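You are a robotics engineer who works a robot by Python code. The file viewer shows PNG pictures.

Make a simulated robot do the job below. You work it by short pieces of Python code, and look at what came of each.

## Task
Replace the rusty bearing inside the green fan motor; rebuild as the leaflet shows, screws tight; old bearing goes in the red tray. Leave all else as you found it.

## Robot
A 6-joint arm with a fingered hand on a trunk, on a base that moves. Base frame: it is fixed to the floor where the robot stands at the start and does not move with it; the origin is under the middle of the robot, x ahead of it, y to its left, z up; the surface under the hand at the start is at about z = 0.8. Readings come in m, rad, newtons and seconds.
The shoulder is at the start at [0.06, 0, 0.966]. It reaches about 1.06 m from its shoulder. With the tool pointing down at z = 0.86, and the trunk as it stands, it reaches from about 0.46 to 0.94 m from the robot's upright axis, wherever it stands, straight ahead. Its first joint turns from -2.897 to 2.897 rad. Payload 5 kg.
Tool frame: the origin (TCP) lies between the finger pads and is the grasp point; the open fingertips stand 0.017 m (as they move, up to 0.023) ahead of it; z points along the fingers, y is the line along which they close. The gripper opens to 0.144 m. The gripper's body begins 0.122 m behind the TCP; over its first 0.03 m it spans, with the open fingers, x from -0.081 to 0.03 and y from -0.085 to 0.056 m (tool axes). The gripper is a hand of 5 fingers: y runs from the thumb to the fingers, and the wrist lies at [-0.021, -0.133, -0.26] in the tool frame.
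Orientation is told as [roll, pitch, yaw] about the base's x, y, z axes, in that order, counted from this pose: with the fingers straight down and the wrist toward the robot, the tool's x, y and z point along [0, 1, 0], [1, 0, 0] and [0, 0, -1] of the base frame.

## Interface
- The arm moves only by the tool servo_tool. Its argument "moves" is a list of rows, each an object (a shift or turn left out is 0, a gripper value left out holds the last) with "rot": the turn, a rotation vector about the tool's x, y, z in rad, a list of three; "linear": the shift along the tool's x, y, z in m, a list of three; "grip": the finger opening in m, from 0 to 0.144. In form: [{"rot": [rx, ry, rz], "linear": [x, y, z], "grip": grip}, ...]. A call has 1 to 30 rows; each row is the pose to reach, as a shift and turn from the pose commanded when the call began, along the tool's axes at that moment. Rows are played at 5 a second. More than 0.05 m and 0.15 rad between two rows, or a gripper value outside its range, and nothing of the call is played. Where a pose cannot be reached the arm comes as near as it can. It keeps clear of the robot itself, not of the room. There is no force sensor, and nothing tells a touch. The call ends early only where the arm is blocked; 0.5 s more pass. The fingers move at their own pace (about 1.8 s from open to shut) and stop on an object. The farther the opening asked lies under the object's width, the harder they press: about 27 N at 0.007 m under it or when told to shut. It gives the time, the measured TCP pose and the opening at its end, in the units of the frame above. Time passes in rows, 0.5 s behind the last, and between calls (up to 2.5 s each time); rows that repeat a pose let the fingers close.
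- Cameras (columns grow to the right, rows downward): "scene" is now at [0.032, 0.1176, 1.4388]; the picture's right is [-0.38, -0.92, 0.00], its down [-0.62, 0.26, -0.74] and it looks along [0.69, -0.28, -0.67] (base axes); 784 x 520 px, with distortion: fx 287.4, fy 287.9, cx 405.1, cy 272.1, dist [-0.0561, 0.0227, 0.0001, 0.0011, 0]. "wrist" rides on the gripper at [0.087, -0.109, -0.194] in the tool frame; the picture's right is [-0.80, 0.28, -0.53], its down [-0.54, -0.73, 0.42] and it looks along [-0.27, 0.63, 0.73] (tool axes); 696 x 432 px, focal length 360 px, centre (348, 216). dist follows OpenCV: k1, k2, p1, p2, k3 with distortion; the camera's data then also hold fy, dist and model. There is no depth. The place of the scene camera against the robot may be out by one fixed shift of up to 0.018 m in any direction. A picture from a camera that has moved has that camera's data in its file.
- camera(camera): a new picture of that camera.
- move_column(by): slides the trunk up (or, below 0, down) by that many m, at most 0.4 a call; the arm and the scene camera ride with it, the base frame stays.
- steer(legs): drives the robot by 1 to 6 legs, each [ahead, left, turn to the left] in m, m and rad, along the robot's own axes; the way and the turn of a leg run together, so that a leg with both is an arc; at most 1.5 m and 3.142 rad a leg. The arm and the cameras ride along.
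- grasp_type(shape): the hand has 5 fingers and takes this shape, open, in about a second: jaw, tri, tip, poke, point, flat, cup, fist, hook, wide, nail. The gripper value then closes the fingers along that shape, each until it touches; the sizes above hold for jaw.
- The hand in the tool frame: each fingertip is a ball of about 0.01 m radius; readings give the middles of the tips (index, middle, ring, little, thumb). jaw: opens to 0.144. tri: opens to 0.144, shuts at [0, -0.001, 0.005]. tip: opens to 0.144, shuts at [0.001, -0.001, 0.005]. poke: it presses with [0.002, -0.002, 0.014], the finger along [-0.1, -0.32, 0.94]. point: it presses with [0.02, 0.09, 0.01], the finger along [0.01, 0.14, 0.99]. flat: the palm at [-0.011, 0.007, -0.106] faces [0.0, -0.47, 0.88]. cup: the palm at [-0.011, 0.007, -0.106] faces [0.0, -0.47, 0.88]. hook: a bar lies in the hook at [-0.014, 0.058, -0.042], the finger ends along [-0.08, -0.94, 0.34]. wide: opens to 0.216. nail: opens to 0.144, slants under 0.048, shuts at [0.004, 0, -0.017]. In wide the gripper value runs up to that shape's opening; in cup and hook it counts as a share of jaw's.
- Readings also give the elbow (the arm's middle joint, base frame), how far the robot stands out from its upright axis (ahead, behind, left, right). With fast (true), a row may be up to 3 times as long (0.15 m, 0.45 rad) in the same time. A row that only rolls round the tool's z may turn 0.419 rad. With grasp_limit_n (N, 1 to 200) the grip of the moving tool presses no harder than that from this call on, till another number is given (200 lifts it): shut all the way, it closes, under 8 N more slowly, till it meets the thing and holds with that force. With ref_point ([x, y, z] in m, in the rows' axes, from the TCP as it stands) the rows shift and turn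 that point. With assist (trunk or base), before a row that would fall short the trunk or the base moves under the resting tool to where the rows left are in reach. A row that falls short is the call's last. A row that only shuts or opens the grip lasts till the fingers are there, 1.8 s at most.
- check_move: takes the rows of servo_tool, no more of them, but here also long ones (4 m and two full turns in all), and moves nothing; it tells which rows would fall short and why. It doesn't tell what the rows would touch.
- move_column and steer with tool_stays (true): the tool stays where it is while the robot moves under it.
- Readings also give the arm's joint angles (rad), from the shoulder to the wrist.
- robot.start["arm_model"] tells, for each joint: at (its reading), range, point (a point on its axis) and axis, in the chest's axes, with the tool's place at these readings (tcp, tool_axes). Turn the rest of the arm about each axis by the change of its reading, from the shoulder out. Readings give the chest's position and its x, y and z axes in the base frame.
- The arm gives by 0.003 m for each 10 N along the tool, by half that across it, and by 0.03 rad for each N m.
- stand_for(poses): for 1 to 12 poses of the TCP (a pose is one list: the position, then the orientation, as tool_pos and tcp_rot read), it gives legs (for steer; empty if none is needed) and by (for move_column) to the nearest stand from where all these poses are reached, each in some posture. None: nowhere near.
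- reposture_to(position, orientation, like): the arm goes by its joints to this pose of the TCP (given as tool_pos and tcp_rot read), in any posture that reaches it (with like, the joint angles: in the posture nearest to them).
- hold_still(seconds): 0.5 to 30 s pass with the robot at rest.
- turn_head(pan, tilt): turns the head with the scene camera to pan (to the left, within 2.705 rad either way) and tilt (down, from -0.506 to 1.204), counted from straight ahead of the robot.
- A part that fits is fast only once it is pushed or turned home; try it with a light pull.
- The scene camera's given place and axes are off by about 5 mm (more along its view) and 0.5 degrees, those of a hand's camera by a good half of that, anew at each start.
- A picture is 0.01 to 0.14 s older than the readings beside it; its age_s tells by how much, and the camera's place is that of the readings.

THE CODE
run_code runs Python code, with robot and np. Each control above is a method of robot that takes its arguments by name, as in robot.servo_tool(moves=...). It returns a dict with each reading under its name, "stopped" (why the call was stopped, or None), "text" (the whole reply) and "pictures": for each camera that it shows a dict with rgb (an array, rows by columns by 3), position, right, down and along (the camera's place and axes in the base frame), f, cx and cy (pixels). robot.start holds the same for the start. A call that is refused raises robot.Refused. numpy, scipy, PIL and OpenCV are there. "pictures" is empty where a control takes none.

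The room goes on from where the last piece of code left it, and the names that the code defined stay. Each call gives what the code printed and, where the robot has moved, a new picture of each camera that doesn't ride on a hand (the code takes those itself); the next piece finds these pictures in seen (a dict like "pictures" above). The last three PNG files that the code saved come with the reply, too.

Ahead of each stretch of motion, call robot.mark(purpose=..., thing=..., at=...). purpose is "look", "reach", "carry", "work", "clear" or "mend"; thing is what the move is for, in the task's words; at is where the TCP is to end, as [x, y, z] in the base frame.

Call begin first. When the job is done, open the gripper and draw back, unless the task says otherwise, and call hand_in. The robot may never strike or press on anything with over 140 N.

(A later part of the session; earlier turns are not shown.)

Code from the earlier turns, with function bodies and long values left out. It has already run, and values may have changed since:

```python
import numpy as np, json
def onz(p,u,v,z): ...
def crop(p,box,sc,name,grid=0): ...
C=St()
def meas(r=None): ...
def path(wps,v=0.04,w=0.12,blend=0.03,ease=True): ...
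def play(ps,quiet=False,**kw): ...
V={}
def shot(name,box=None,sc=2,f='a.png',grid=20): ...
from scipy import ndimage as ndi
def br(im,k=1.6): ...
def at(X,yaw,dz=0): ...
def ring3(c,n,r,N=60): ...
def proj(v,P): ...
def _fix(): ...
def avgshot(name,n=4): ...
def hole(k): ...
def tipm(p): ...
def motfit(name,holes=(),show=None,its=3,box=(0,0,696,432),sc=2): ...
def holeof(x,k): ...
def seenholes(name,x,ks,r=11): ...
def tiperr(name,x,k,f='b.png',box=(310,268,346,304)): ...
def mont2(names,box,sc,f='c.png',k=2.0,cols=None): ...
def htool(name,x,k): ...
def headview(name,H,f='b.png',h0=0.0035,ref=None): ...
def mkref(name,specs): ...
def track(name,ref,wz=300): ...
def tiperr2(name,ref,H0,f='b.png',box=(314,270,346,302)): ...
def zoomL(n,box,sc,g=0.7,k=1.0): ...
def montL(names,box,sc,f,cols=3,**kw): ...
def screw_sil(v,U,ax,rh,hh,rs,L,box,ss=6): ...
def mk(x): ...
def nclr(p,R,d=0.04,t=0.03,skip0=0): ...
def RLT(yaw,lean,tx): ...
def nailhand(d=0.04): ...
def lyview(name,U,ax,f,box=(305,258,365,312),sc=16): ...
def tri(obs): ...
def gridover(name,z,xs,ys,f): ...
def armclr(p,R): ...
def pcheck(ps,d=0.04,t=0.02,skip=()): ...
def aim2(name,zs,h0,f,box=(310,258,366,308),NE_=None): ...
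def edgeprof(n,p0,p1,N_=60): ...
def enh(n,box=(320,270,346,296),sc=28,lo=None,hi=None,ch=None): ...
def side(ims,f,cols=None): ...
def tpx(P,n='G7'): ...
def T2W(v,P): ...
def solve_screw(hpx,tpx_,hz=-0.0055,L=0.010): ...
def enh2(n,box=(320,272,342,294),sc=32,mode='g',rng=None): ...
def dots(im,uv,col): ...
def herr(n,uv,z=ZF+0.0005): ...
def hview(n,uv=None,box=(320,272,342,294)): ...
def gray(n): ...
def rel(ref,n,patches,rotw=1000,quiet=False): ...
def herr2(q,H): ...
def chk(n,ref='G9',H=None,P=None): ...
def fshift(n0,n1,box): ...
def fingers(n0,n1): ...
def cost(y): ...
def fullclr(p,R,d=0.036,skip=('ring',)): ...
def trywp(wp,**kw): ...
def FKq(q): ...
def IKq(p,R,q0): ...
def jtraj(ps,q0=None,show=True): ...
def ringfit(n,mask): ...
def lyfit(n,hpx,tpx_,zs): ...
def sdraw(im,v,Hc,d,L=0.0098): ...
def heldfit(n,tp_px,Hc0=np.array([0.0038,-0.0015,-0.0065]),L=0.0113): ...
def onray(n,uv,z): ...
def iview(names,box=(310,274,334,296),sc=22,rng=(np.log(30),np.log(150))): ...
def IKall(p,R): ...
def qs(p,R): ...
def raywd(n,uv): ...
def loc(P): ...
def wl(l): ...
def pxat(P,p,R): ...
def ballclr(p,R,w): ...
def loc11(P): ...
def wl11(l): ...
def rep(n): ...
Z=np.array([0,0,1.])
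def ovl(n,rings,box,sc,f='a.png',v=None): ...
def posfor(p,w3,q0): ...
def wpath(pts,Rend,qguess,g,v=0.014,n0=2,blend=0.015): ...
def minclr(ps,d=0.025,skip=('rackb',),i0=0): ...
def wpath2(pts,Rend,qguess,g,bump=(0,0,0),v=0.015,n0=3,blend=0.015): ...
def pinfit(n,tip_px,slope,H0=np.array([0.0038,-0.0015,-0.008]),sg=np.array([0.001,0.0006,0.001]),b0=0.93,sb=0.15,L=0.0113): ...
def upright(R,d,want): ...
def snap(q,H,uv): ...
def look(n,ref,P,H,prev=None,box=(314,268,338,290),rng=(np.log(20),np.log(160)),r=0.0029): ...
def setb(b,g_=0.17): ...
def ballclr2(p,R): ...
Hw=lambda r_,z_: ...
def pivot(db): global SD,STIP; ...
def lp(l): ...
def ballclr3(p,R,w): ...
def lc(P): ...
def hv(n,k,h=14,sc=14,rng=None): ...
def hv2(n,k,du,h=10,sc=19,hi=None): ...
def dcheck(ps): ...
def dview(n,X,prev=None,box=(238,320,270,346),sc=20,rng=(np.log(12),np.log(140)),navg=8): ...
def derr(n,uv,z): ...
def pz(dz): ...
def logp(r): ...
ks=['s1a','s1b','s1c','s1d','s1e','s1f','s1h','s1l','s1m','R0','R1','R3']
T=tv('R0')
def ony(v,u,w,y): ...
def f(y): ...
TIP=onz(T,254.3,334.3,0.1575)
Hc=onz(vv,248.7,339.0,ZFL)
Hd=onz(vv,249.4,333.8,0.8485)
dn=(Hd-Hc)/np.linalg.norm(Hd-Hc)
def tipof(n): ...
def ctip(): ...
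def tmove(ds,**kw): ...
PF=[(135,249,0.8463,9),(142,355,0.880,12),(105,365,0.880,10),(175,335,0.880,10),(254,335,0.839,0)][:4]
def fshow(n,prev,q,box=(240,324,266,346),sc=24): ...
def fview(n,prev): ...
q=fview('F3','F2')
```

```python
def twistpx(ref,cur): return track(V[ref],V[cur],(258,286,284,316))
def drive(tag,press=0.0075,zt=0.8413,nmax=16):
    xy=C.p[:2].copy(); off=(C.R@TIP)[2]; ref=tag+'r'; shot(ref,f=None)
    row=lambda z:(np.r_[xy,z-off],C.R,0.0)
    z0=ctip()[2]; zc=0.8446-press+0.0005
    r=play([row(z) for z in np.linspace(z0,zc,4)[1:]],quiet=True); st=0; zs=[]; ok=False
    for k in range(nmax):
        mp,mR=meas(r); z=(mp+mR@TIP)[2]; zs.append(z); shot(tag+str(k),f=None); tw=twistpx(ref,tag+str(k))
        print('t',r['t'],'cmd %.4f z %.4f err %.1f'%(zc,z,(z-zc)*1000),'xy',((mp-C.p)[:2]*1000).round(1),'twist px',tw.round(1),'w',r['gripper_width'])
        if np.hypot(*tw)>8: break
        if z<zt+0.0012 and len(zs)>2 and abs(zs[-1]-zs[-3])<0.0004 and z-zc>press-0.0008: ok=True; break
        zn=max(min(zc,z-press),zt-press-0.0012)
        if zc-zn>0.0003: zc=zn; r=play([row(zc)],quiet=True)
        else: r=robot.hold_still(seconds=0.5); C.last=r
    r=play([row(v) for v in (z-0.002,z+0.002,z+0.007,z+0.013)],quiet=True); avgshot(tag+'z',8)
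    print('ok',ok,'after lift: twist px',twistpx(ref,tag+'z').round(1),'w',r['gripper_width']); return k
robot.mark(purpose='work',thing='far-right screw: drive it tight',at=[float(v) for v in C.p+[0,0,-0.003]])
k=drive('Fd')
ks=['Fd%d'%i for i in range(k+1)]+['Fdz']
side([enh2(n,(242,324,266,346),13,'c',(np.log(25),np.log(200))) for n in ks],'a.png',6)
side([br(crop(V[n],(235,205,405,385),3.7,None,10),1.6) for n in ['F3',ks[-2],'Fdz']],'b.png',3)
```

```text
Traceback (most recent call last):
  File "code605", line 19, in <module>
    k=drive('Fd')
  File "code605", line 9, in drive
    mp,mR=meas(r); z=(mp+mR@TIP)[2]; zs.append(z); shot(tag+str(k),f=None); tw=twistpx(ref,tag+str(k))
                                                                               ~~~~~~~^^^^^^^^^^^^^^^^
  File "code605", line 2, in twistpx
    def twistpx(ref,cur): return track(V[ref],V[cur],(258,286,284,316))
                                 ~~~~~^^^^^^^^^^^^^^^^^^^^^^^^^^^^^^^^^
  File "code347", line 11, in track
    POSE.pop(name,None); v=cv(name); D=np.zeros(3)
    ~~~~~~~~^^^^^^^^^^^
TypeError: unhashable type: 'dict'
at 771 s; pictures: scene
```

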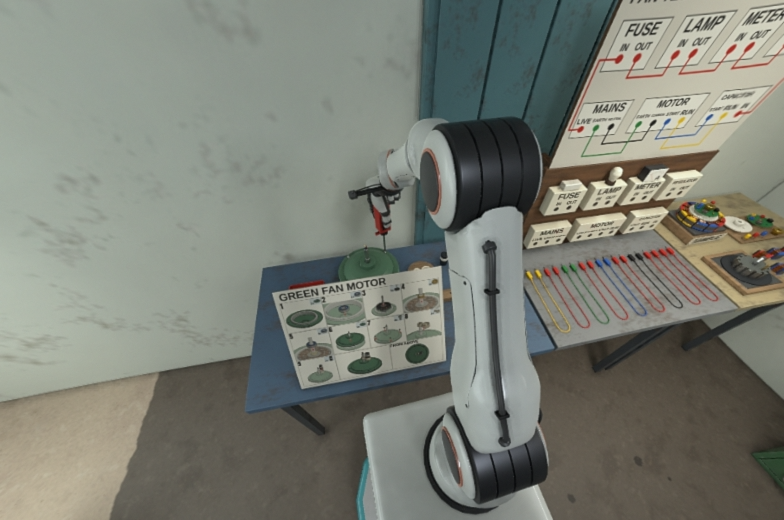

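```python
def twistpx(ref,cur,box=(258,286,282,314)):
    rm=lambda n:ndi.gaussian_filter(np.clip((V[n]['rgb'][...,0].astype(float)-V[n]['rgb'][...,1])/(V[n]['rgb'].astype(float).sum(2)+10),0,0.25),0.8)
    A=rm(ref)[box[1]:box[3],box[0]:box[2]]; B=rm(cur); best=None
    for du in np.arange(-6,6.1,0.5):
        for dv in np.arange(-12,14.1,0.5):
            W,U=np.mgrid[box[1]:box[3],box[0]:box[2]]; e=((ndi.map_coordinates(B,[W+dv,U+du],order=1)-A)**2).sum()
            if best is None or e<best[0]: best=(e,du,dv)
    return np.array(best[1:])
print('test',twistpx('R7','R6'),twistpx('R7','R43'),twistpx('Fdr','Fd0'))
def drive(tag,press=0.0075,zt=0.8413,nmax=16,resume=False):
    xy=C.p[:2].copy(); off=(C.R@TIP)[2]; ref=tag+'r'
    row=lambda z:(np.r_[xy,z-off],C.R,0.0); zs=[]; ok=False
    if resume:
        zc=ctip()[2]; mp,mR=meas(); print('last z',(mp+mR@TIP).round(4)); r=robot.hold_still(seconds=0.5); C.last=r
    else:
        shot(ref,f=None); z0=ctip()[2]; zc=0.8446-press+0.0005
        r=play([row(z) for z in np.linspace(z0,zc,4)[1:]],quiet=True)
    for k in range(nmax):
        mp,mR=meas(r); z=(mp+mR@TIP)[2]; zs.append(z); shot(tag+str(k),f=None); tw=twistpx(ref,tag+str(k))
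        print('t',r['t'],'cmd %.4f z %.4f err %.1f'%(zc,z,(z-zc)*1000),'xy',((mp-C.p)[:2]*1000).round(1),'twist px',tw.round(1),'w',r['gripper_width'])
        if np.hypot(*tw)>8: break
        if z<zt+0.0012 and len(zs)>2 and abs(zs[-1]-zs[-3])<0.0004 and z-zc>press-0.0008: ok=True; break
        zn=max(min(zc,z-press),zt-press-0.0012)
        if zc-zn>0.0003: zc=zn; r=play([row(zc)],quiet=True)
        else: r=robot.hold_still(seconds=0.5); C.last=r
    r=play([row(v) for v in (z-0.002,z+0.002,z+0.007,z+0.013)],quiet=True); avgshot(tag+'z',8)
    print('ok',ok,'after lift: twist px',twistpx(ref,tag+'z').round(1),'w',r['gripper_width']); return k
V['Fd00']=V['Fd0']
k=drive('Fd',resume=True)
ks=['Fd00']+['Fd%d'%i for i in range(k+1)]+['Fdz']
side([enh2(n,(242,324,266,346),13,'c',(np.log(25),np.log(200))) for n in ks],'a.png',6)
side([br(crop(V[n],(235,205,405,385),3.7,None,10),1.6) for n in ['F3',ks[-2],'Fdz']],'b.png',3)
```

```text
test [1.  3.5] [-0.5 -5.5] [0. 0.]
last z [ 0.8755 -0.1733  0.8436]
t 771.4 cmd 0.8376 z 0.8435 err 5.9 xy [ 0.5 -0.6] twist px [0. 0.] w 0.0346
t 772.1 cmd 0.8360 z 0.8416 err 5.6 xy [ 1.5 -0.4] twist px [0.5 0. ] w 0.0349
t 772.8 cmd 0.8341 z 0.8425 err 8.4 xy [1.  0.4] twist px [0.5 0. ] w 0.035
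t 773.7 cmd 0.8341 z 0.8401 err 6.0 xy [ 1.2 -0. ] twist px [0.5 0. ] w 0.035
t 774.4 cmd 0.8326 z 0.8396 err 7.0 xy [ 1.2 -0.1] twist px [0.5 0. ] w 0.035
t 775.4 cmd 0.8326 z 0.8392 err 6.6 xy [ 2.1 -0.3] twist px [0. 0.] w 0.035
t 776.2 cmd 0.8326 z 0.8408 err 8.2 xy [2.4 0.9] twist px [0.5 2. ] w 0.035
t 777.0 cmd 0.8326 z 0.8392 err 6.5 xy [3.1 0.8] twist px [-1. -2.] w 0.0351
t 777.9 cmd 0.8326 z 0.8390 err 6.3 xy [2.9 0.7] twist px [-1. -3.] w 0.0353
t 778.8 cmd 0.8326 z 0.8397 err 7.0 xy [3.1 1. ] twist px [ 0. -1.] w 0.0356
t 779.6 cmd 0.8326 z 0.8391 err 6.5 xy [2.5 0.3] twist px [0. 2.] w 0.0356
t 780.6 cmd 0.8326 z 0.8381 err 5.5 xy [1.9 1.1] twist px [0.5 2. ] w 0.0354
t 781.3 cmd 0.8326 z 0.8387 err 6.1 xy [ 1.8 -0.9] twist px [0.5 0.5] w 0.0355
t 782.1 cmd 0.8326 z 0.8389 err 6.3 xy [1.5 0.8] twist px [0.5 2. ] w 0.0355
t 783.0 cmd 0.8326 z 0.8388 err 6.1 xy [1.9 0.9] twist px [0. 2.] w 0.0348
t 783.8 cmd 0.8326 z 0.8389 err 6.3 xy [2.3 1. ] twist px [-0.5 -1. ] w 0.0349
ok False after lift: twist px [-1. -1.] w 0.0357
at 786 s; pictures: scene, a.png, b.png
```

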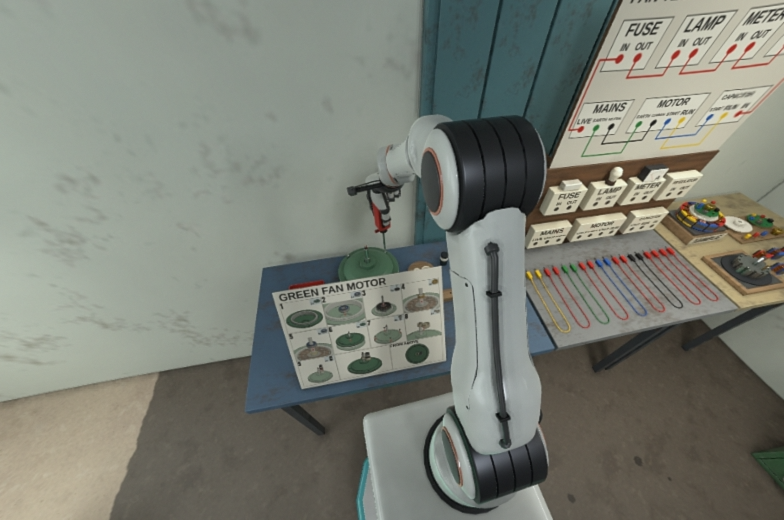

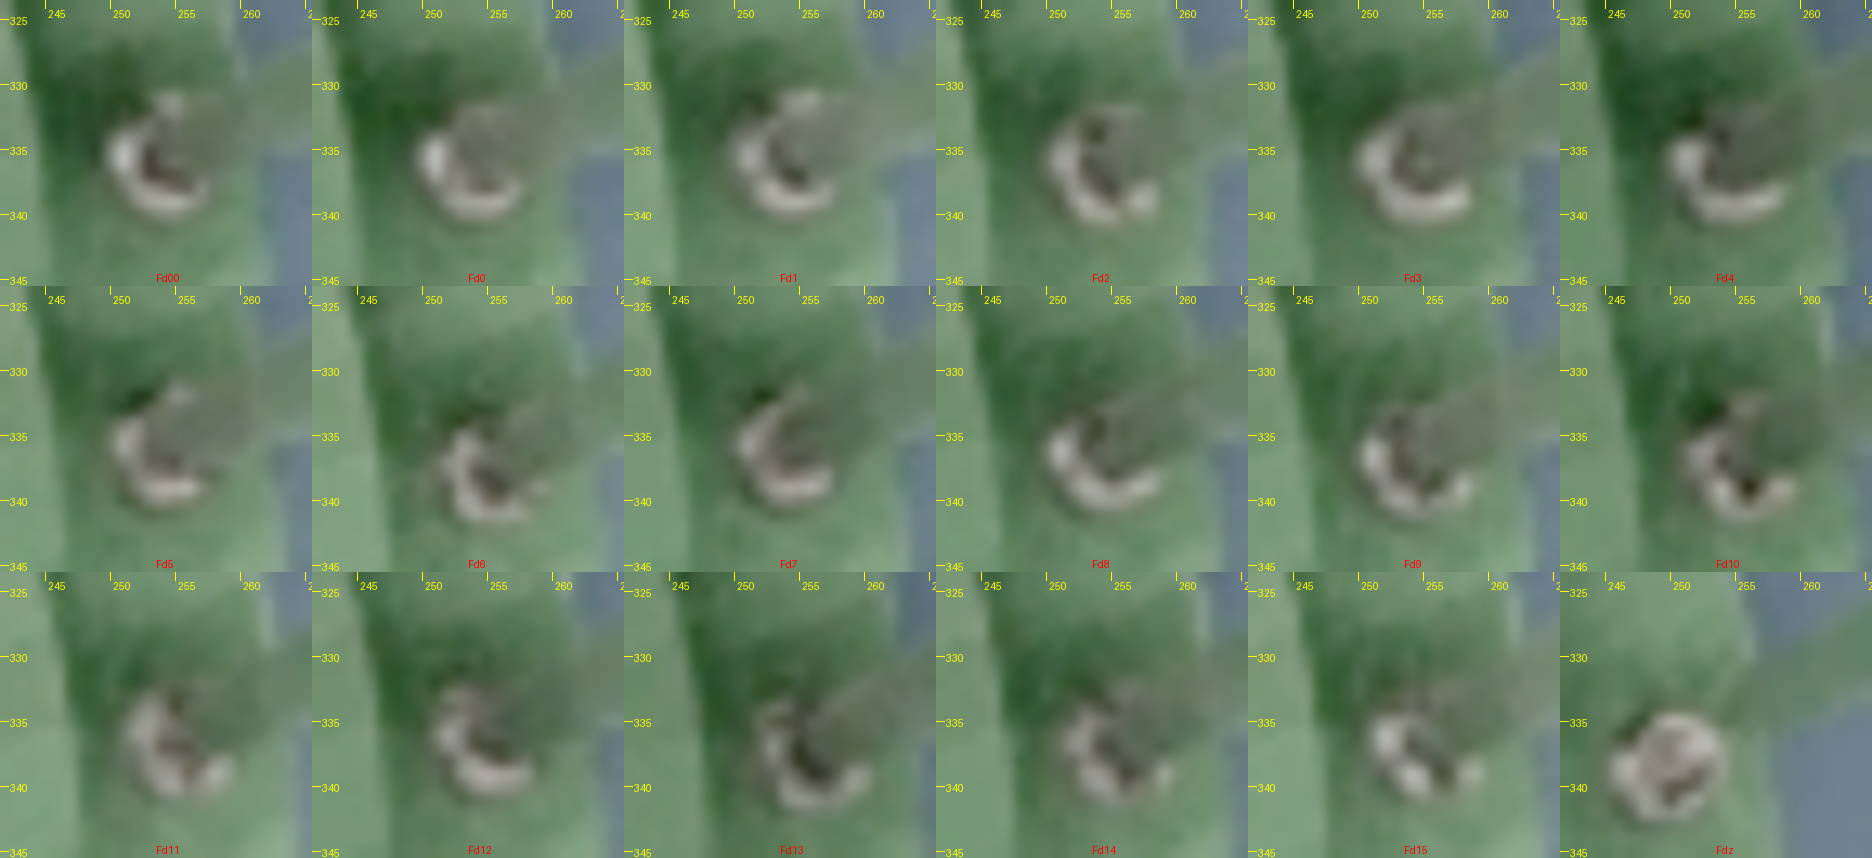

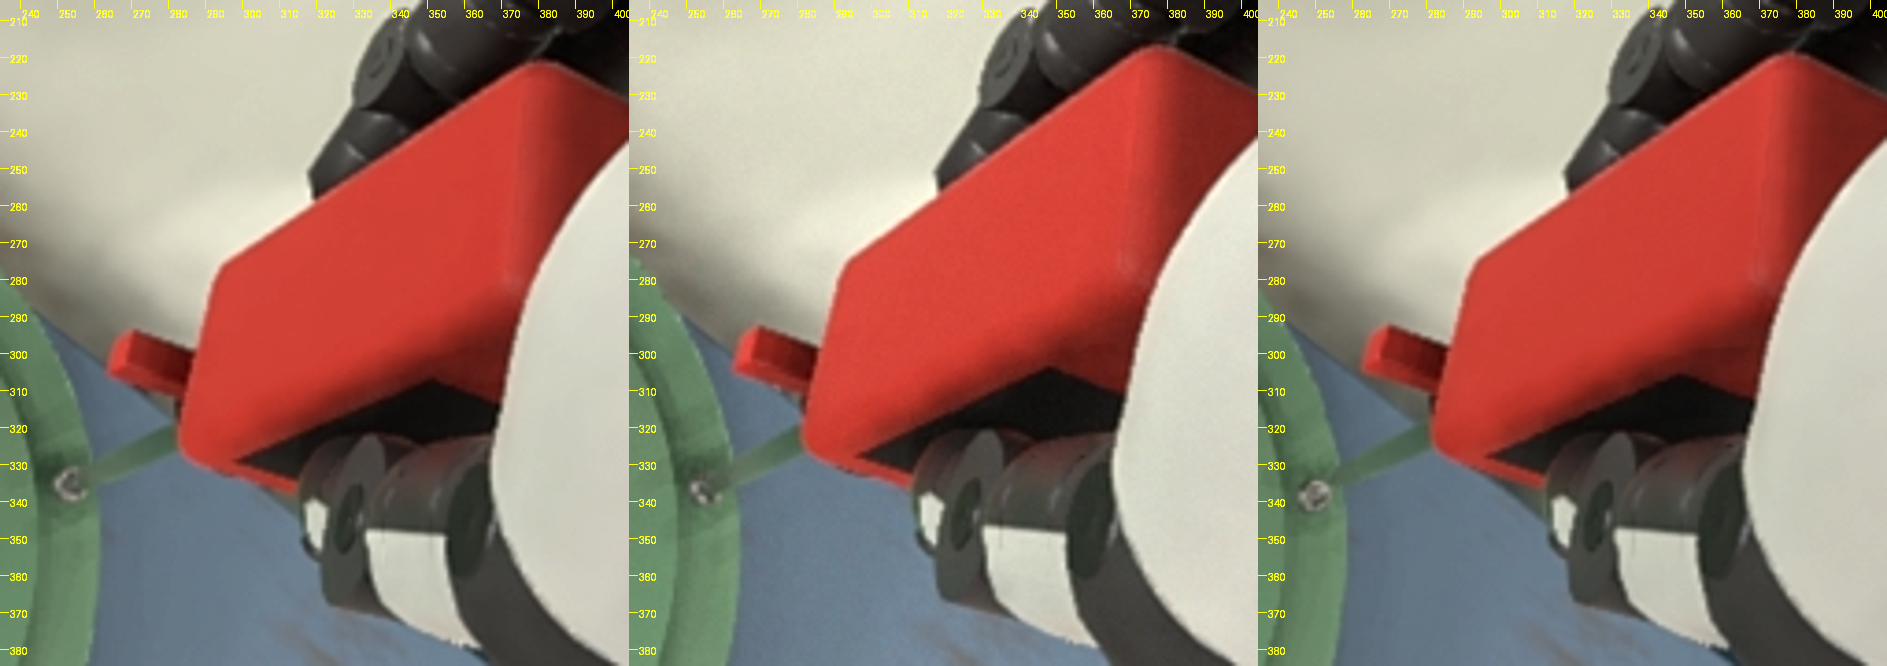

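```python
TIP=onz(T,254.6,335.3,0.1572); print(TIP)
XL=np.array([0.8819,-0.0360,0.8463]); tipc=ctip()
wps=[at([tipc[0],tipc[1]+0.003,0.878],0.1),at([0.885,-0.105,0.881],0.1),at([XL[0],XL[1]-0.004,0.878],0.1),at(XL,0.1,0.016),at(XL,0.1,0.003)]
ps=path(wps,0.025,0.12,0.012); dcheck(ps)
robot.mark(purpose='reach',thing='far-left screw',at=[float(x) for x in ps[-1][0]])
r=play(ps); vv=dview('L0',XL,prev='Fdz',box=(238,322,270,348),sc=19,rng=(np.log(25),np.log(200)))
x=motfit('L0'); br(crop(V['L0'],(80,200,420,432),4.5,None,20),1.4).save('b.png')
```

```text
[ 0.0002 -0.0024  0.1572]
9 hand {'wall': 0.025} driver {'dome': 0.009} every row is in reach
end [-0.25  0.54  0.    1.59 -0.42  0.44  0.28] min|q5| 0.38 max step [0.04 0.03 0.   0.02 0.07 0.04 0.09] q4 range -0.42 -0.0 q6 range -0.28 0.28
t 788.1 pos [ 0.8843 -0.0318  1.0062] rot [-0.034, -0.004, 0.098] w 0.0357 err mm [ 1.3 -0.6 -0.2] mrad [-3.1  0.7 -2.1] 
L0 tip-target mm [ 0.6 -1.3  3.1] pred px [252.  335.6] tip px [254.6 335.3]
L0 motor [ 0.8091 -0.0999  0.8864 -0.8312] rms 0.50 [40, 22, 0] hole res []
at 788 s; pictures: scene, a.png, b.png
```

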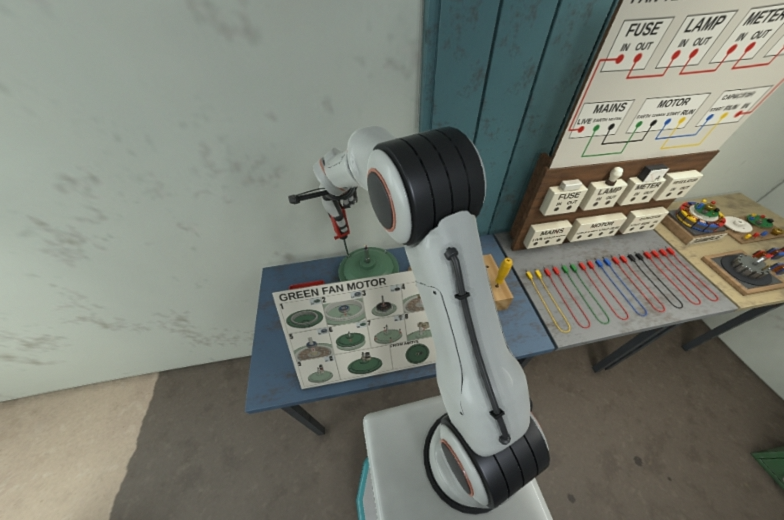

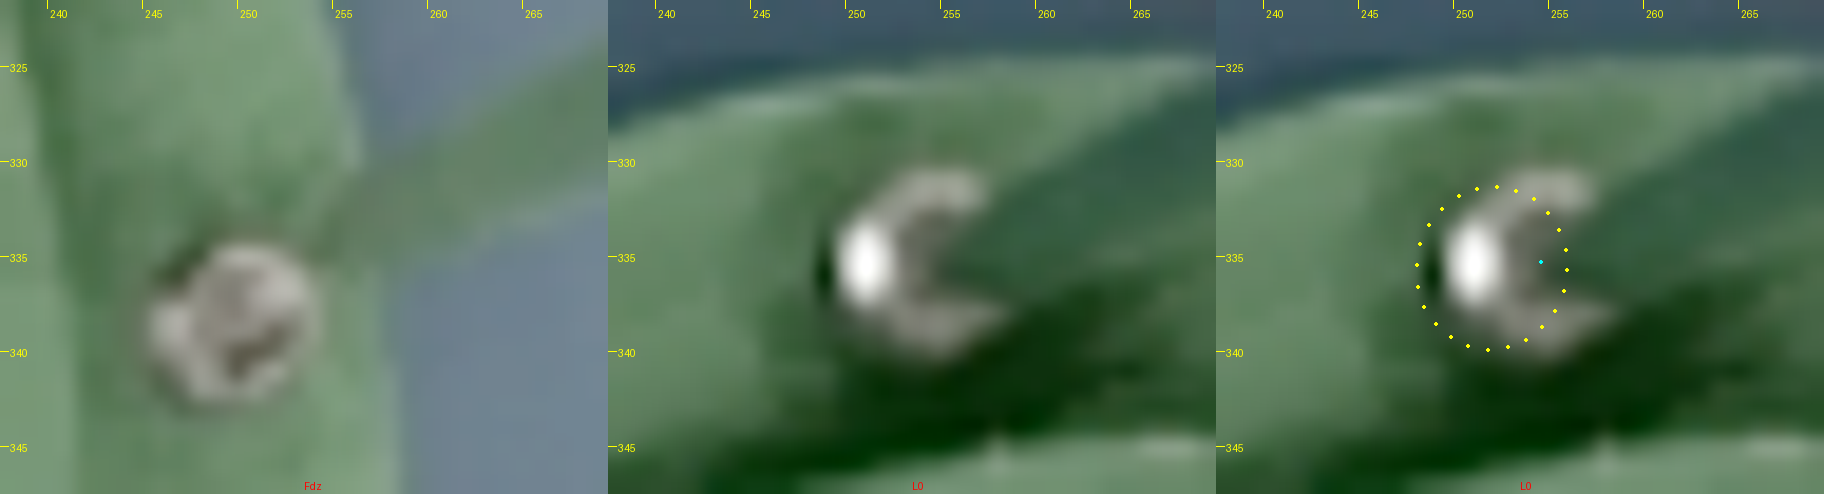

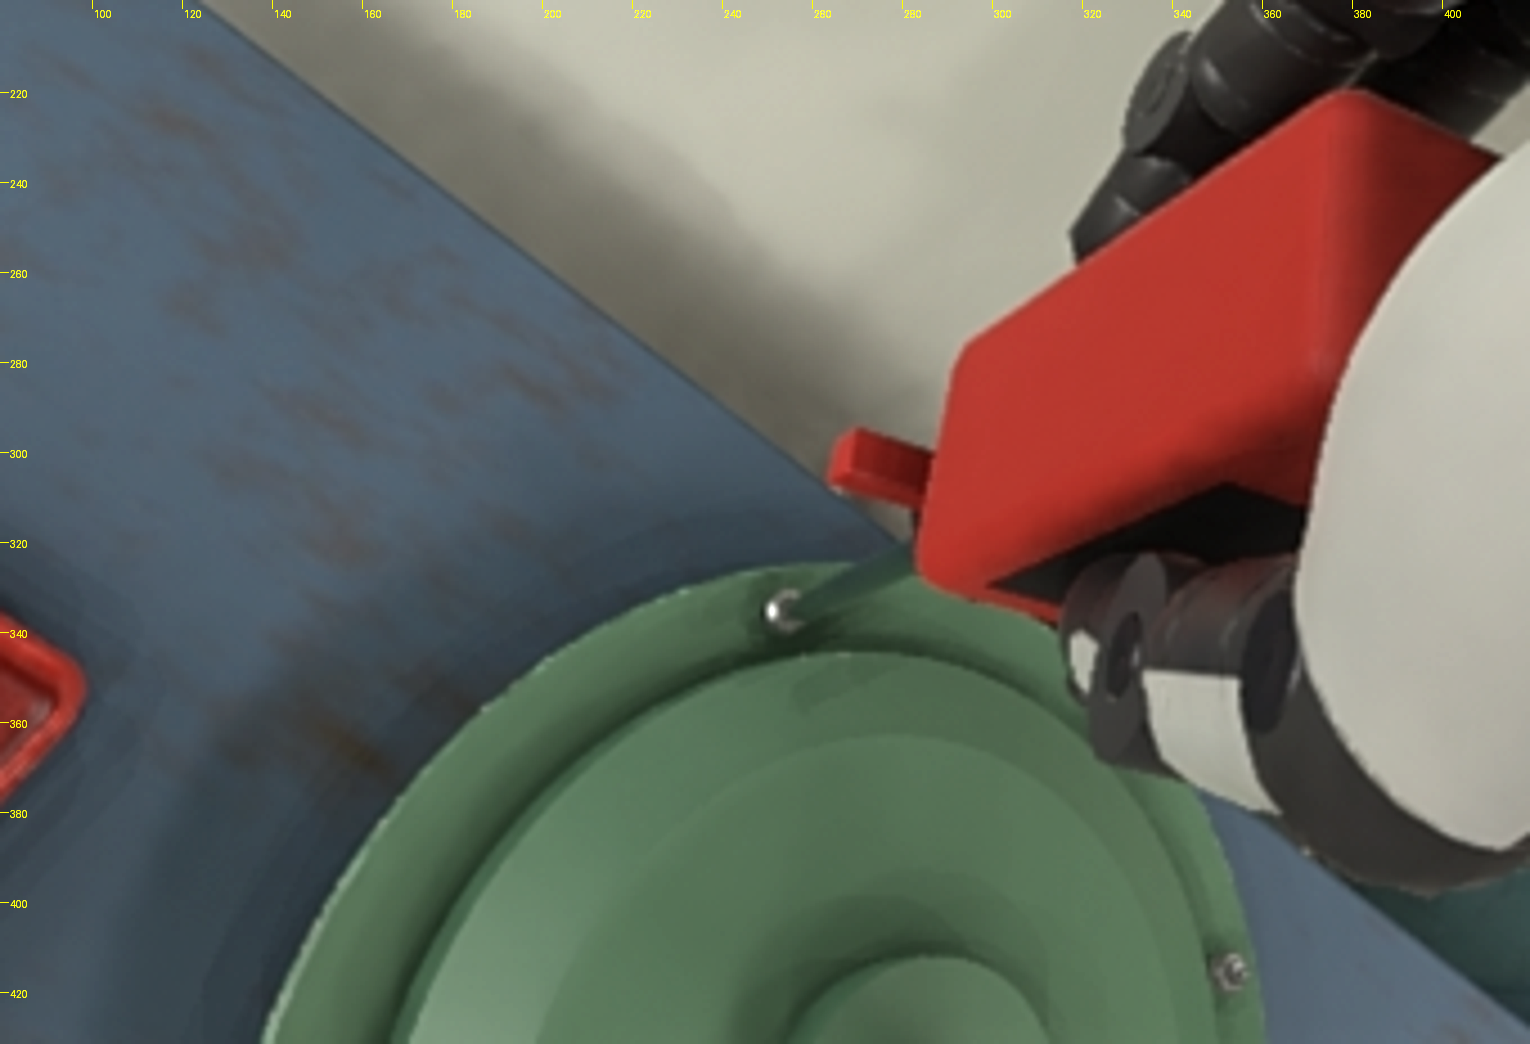

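```python
TIP=onz(T,254.4,336.1,0.1572); print(TIP)
r=tmove([(1.3,-0.1,-1.2),(1.3,-0.1,-3.2)])
vv=dview('L1',XL,prev='L0',box=(238,322,270,348),sc=19,rng=(np.log(25),np.log(200)))
```

```text
[ 0.     -0.0031  0.1572]
t 788.9 cmd tip [ 0.8825 -0.0363  0.8461] meas tip [ 0.8835 -0.0372  0.8484] err [ 1.2 -0.7  2.3] w 0.0357 thumb [-0.0084, -0.0296, 0.0033]
L1 tip-target mm [ 1.5 -0.8  1.6] pred px [252.3 337.3] tip px [254.4 336.1]
at 789 s; pictures: scene, a.png
```

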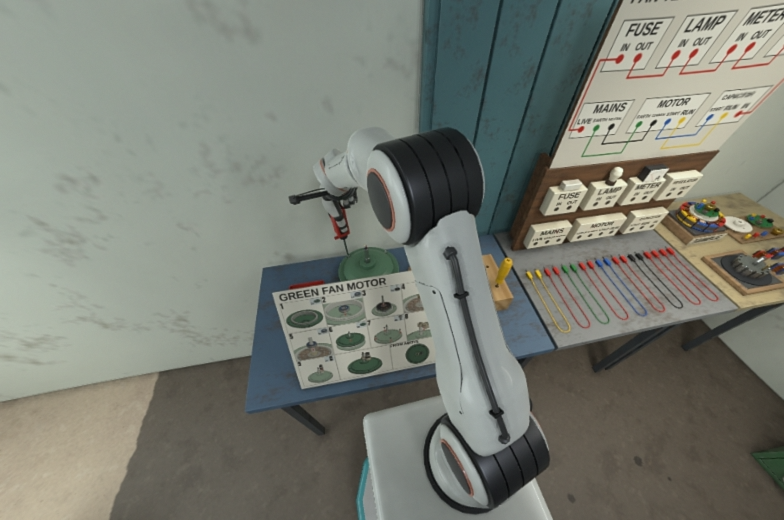

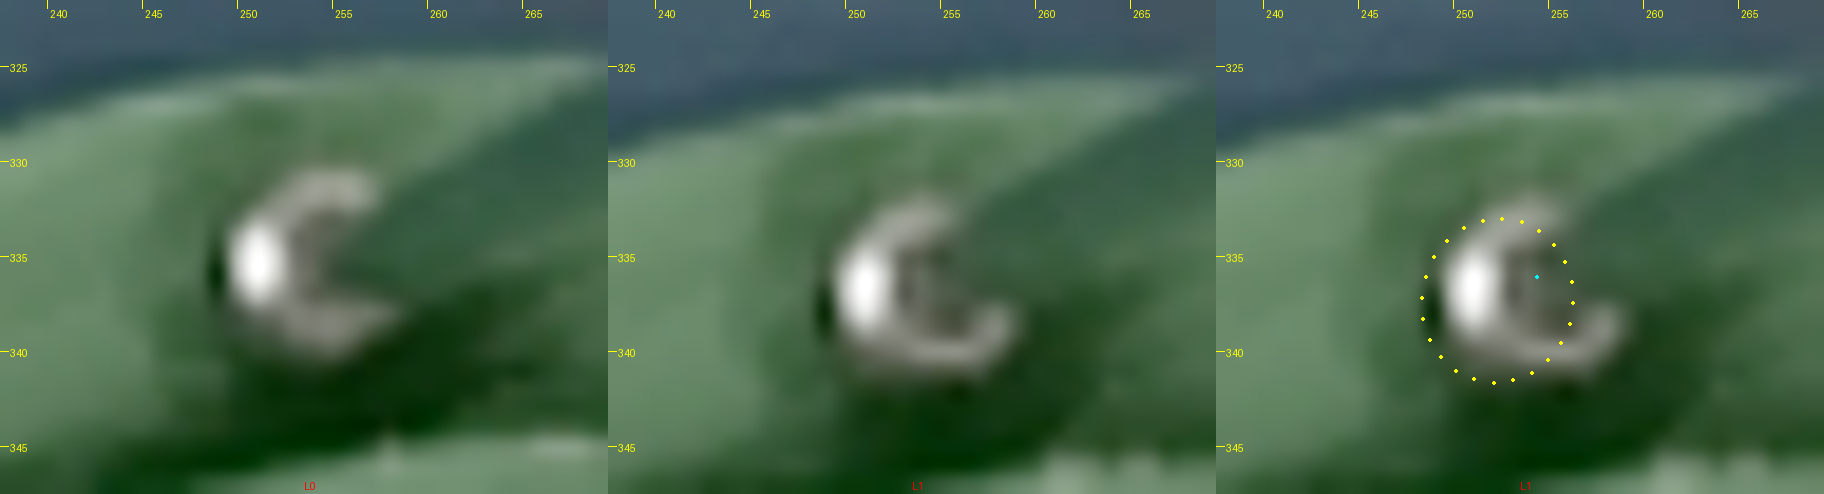

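```python
def twistpx(ref,cur,box=(258,286,282,314)):
    def rm(n):
        a=V[n]['rgb'][box[1]-16:box[3]+16,box[0]-8:box[2]+8].astype(float); return ndi.gaussian_filter(np.clip((a[...,0]-a[...,1])/(a.sum(2)+10),0,0.25),0.8)
    A=rm(ref)[16:-16,8:-8]; B=rm(cur); h,w=A.shape
    E=np.array([[((B[16+dv:16+dv+h,8+du:8+du+w]-A)**2).sum() for du in range(-7,8)] for dv in range(-15,16)]); j,i=np.unravel_index(E.argmin(),E.shape); j=np.clip(j,1,29); i=np.clip(i,1,13)
    par=lambda a,b,c:0.5*(a-c)/(a-2*b+c+1e-12)
    return np.array([i-7+par(*E[j,i-1:i+2]),j-15+par(*E[j-1:j+2,i])])
print('test',twistpx('R7','R6'),twistpx('R7','R43'),twistpx('Fdr','Fd6'))
def drive(tag,dxy,zl,press=0.0072,nmax=13):
    xy=C.p[:2]+np.array(dxy)/1000; off=(C.R@TIP)[2]; ref=tag+'r'; shot(ref,f=None)
    row=lambda z:(np.r_[xy,z-off],C.R,0.0); zs=[]; ns=0; nb=0; zc=zl-press
    r=play([row(z) for z in np.linspace(ctip()[2],zc,5)[1:]],quiet=True)
    for k in range(nmax):
        mp,mR=meas(r); z=(mp+mR@TIP)[2]; zs.append(z); shot(tag+str(k),f=None); tw=twistpx(ref,tag+str(k))
        print('t',r['t'],'cmd %.4f z %.4f err %.1f'%(zc,z,(z-zc)*1000),'xy',((mp-C.p)[:2]*1000).round(1),'twist px',tw.round(1),'w',r['gripper_width'])
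        if np.hypot(*tw)>8: break
        low=min(zs)<zl-0.0034
        if low: nb+=1
        if ns or (low and abs(tw[1])>1.4): ns+=1
        if ns>=3 or nb>=6: break
        zn=max(min(zc,z-press),zl-0.0044-press)
        if zc-zn>0.0003: zc=zn; r=play([row(zc)],quiet=True)
        else: r=robot.hold_still(seconds=0.5); C.last=r
    r=play([row(v) for v in (z-0.002,z+0.002,z+0.007,z+0.013)],quiet=True); avgshot(tag+'z',8)
    print('stall',ns,'bottom',nb,'after lift: twist px',twistpx(ref,tag+'z').round(1),'w',r['gripper_width'])
    ks=[tag+'%d'%i for i in range(k+1)]+[tag+'z']
    side([enh2(n,(242,324,266,346),13,'c',(np.log(25),np.log(200))) for n in ks],'a.png',6)
    side([br(crop(V[n],(235,205,405,385),3.7,None,10),1.6) for n in [ref,ks[-2],ks[-1]]],'b.png',3)
robot.mark(purpose='work',thing='far-left screw: drive it tight',at=[float(v) for v in C.p+[0,0,-0.007]])
drive('Ld',(0.3,-0.4),0.8438)
```

```text
test [0.7755 3.2963] [-0.6797 -5.7985] [0.7102 1.9276]
t 790.2 cmd 0.8366 z 0.8423 err 5.7 xy [1.6 0.9] twist px [0.7 1.4] w 0.0356
t 790.6 cmd 0.8351 z 0.8412 err 6.1 xy [1.4 0.7] twist px [0.5 1.4] w 0.0356
t 791.1 cmd 0.8340 z 0.8408 err 6.8 xy [1.9 0.6] twist px [0.5 1.3] w 0.0354
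t 791.7 cmd 0.8336 z 0.8402 err 6.6 xy [2.4 0.6] twist px [0.3 1.9] w 0.0354
t 792.2 cmd 0.8330 z 0.8398 err 6.8 xy [2.3 0.6] twist px [0.5 1.9] w 0.0354
t 792.6 cmd 0.8326 z 0.8401 err 7.5 xy [3.  0.9] twist px [0.4 1.8] w 0.0354
stall 3 bottom 3 after lift: twist px [-0.1  1.4] w 0.035
at 794 s; pictures: scene, a.png, b.png
```

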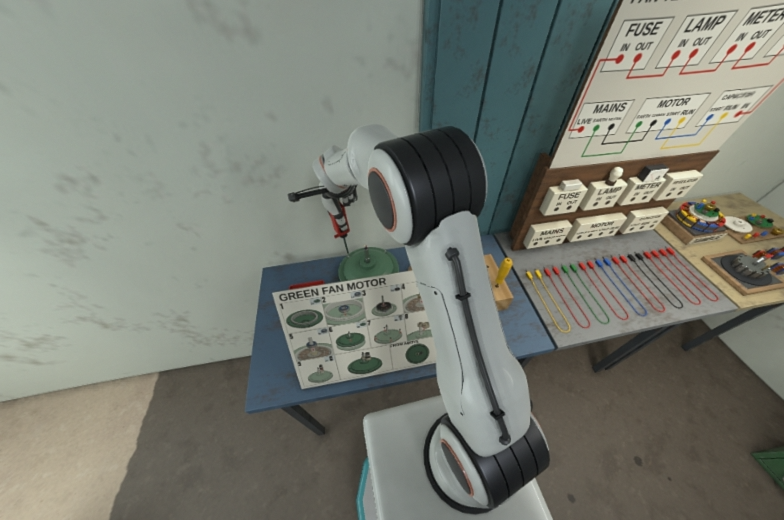

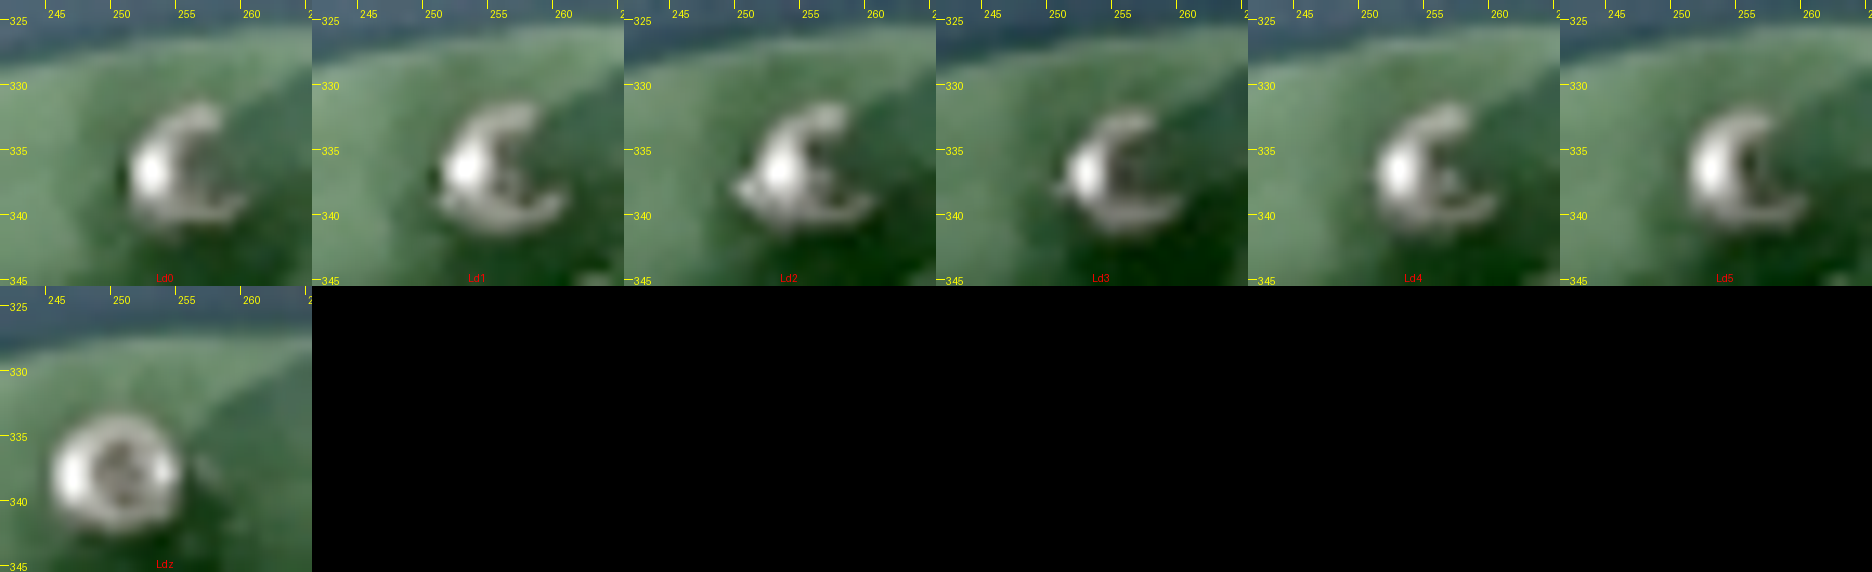

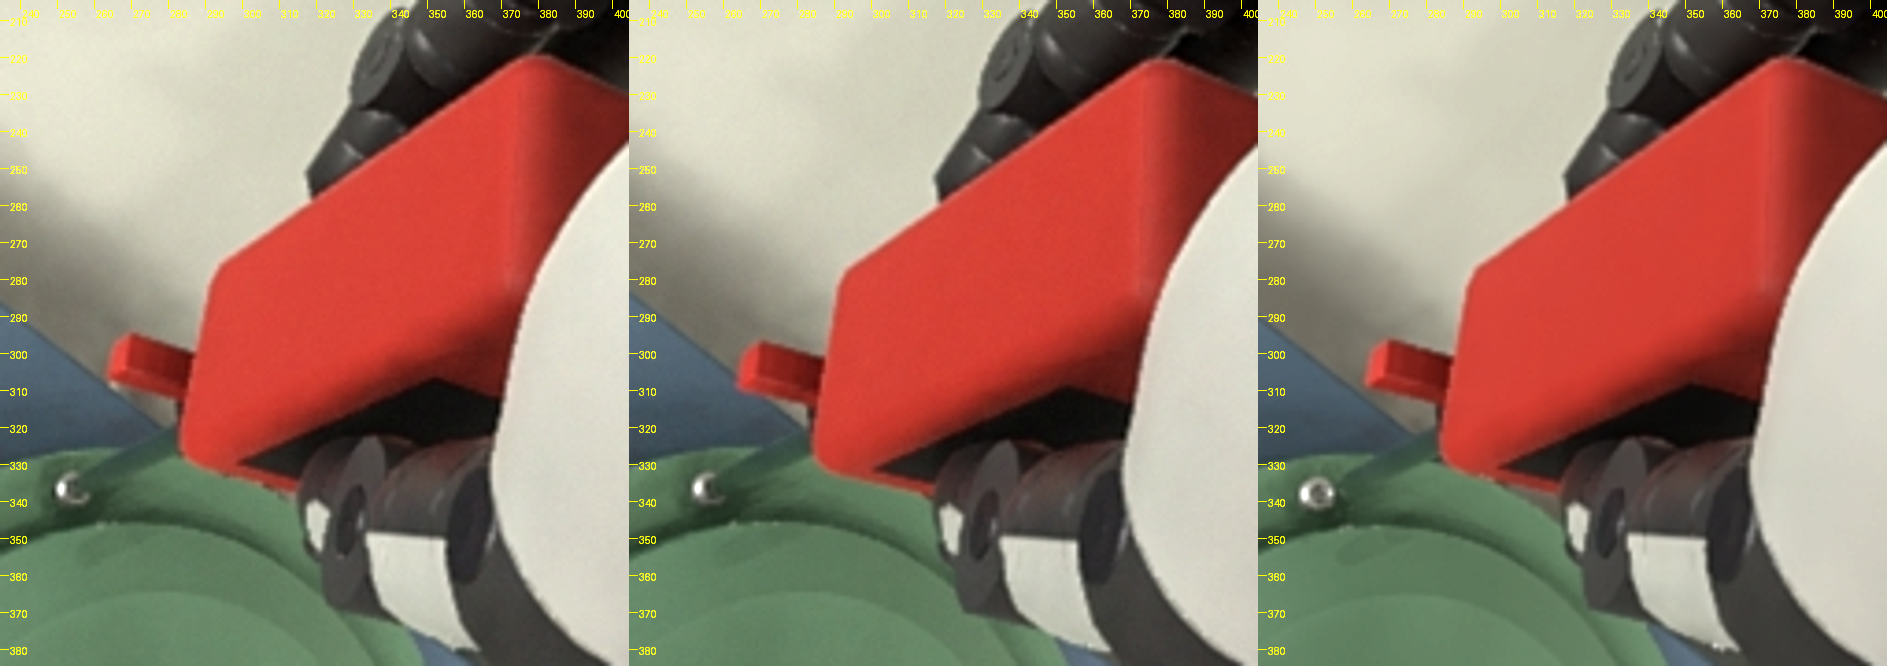

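```python
TIP=onz(T,254.9,336.5,0.157)
X,e=derr('Ldz',(251.3,337.8),0.8440)
def drive(tag,dxy,z1,zt,press=0.0075,nmax=18,pre=()):
    xy=C.p[:2]+np.array(dxy)/1000; off=(C.R@TIP)[2]; ref=tag+'0'
    row=lambda z:(np.r_[xy,z-off],C.R,0.0); zs=[]; tws=[]; ns=0; zc=z1-press; zz=ctip()[2]
    r=play([row(z) for z in list(pre)+list(np.linspace(pre[-1] if pre else zz,zc,5)[1:])],quiet=True)
    for k in range(nmax):
        mp,mR=meas(r); z=(mp+mR@TIP)[2]; zs.append(z); shot(tag+str(k),f=None); tw=twistpx(ref,tag+str(k)); tws.append(tw[1])
        print('t',r['t'],'cmd %.4f z %.4f err %.1f'%(zc,z,(z-zc)*1000),'xy',((mp-C.p)[:2]*1000).round(1),'twist px',tw.round(1),'w',r['gripper_width'])
        if np.hypot(*tw)>8: break
        if ns or (k>=2 and np.ptp(tws[-3:])>1.8): ns+=1
        if ns>=4 or (k>=8 and abs(np.mean(zs[-3:])-np.mean(zs[-8:-5]))<0.0003): break
        zn=max(min(zc,z-press),zt-press)
        if zc-zn>0.0003: zc=zn; r=play([row(zc)],quiet=True)
        else: r=robot.hold_still(seconds=0.5); C.last=r
    r=play([row(v) for v in (z-0.002,z+0.002,z+0.007,z+0.013)],quiet=True); avgshot(tag+'z',8)
    print('stall',ns,'after lift: twist px',twistpx(ref,tag+'z').round(1),'w',r['gripper_width'])
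    ks=[tag+'%d'%i for i in range(k+1)]+[tag+'z']
    side([enh2(n,(242,324,266,346),13,'c',(np.log(25),np.log(200))) for n in ks],'a.png',6)
    side([br(crop(V[n],(235,205,405,385),3.7,None,10),1.6) for n in [ref,ks[-2],ks[-1]]],'b.png',3)
print(ctip())
if np.abs(e[:2]).max()<0.0025:
    robot.mark(purpose='work',thing='far-left screw: drive it tight',at=[float(v) for v in C.p+[e[0],e[1],-0.016]])
    drive('Le',e[:2]*1000*0.7,0.8400,0.8372,pre=(0.848,0.844))
```

```text
err mm [  0.9  -0.3 -11.4]
[ 0.8827 -0.0373  0.8533]
t 795.6 cmd 0.8325 z 0.8393 err 6.8 xy [2.2 0.5] twist px [-0. -0.] w 0.0351
t 796.1 cmd 0.8318 z 0.8388 err 7.0 xy [1.9 0.4] twist px [ 0.2 -0.2] w 0.0352
t 796.5 cmd 0.8313 z 0.8386 err 7.3 xy [ 2.7 -0. ] twist px [ 0.1 -0.9] w 0.0358
t 797.1 cmd 0.8313 z 0.8395 err 8.2 xy [3.2 0.9] twist px [ 0.7 -0.2] w 0.0358
t 797.8 cmd 0.8313 z 0.8385 err 7.2 xy [2.7 0.4] twist px [ 0.2 -0.9] w 0.0361
t 798.3 cmd 0.8310 z 0.8384 err 7.4 xy [2.7 0.5] twist px [ 0.2 -0.7] w 0.0362
t 798.9 cmd 0.8310 z 0.8384 err 7.4 xy [ 2.9 -0. ] twist px [ 0.3 -0.2] w 0.0362
t 799.6 cmd 0.8310 z 0.8378 err 6.8 xy [1.7 0.5] twist px [-0.7 -5.2] w 0.0358
t 800.4 cmd 0.8303 z 0.8402 err 9.9 xy [3.9 0.8] twist px [-0.4 -1.8] w 0.0358
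stall 2 after lift: twist px [-0.8 -4. ] w 0.0351
at 802 s; pictures: scene, a.png, b.png
```

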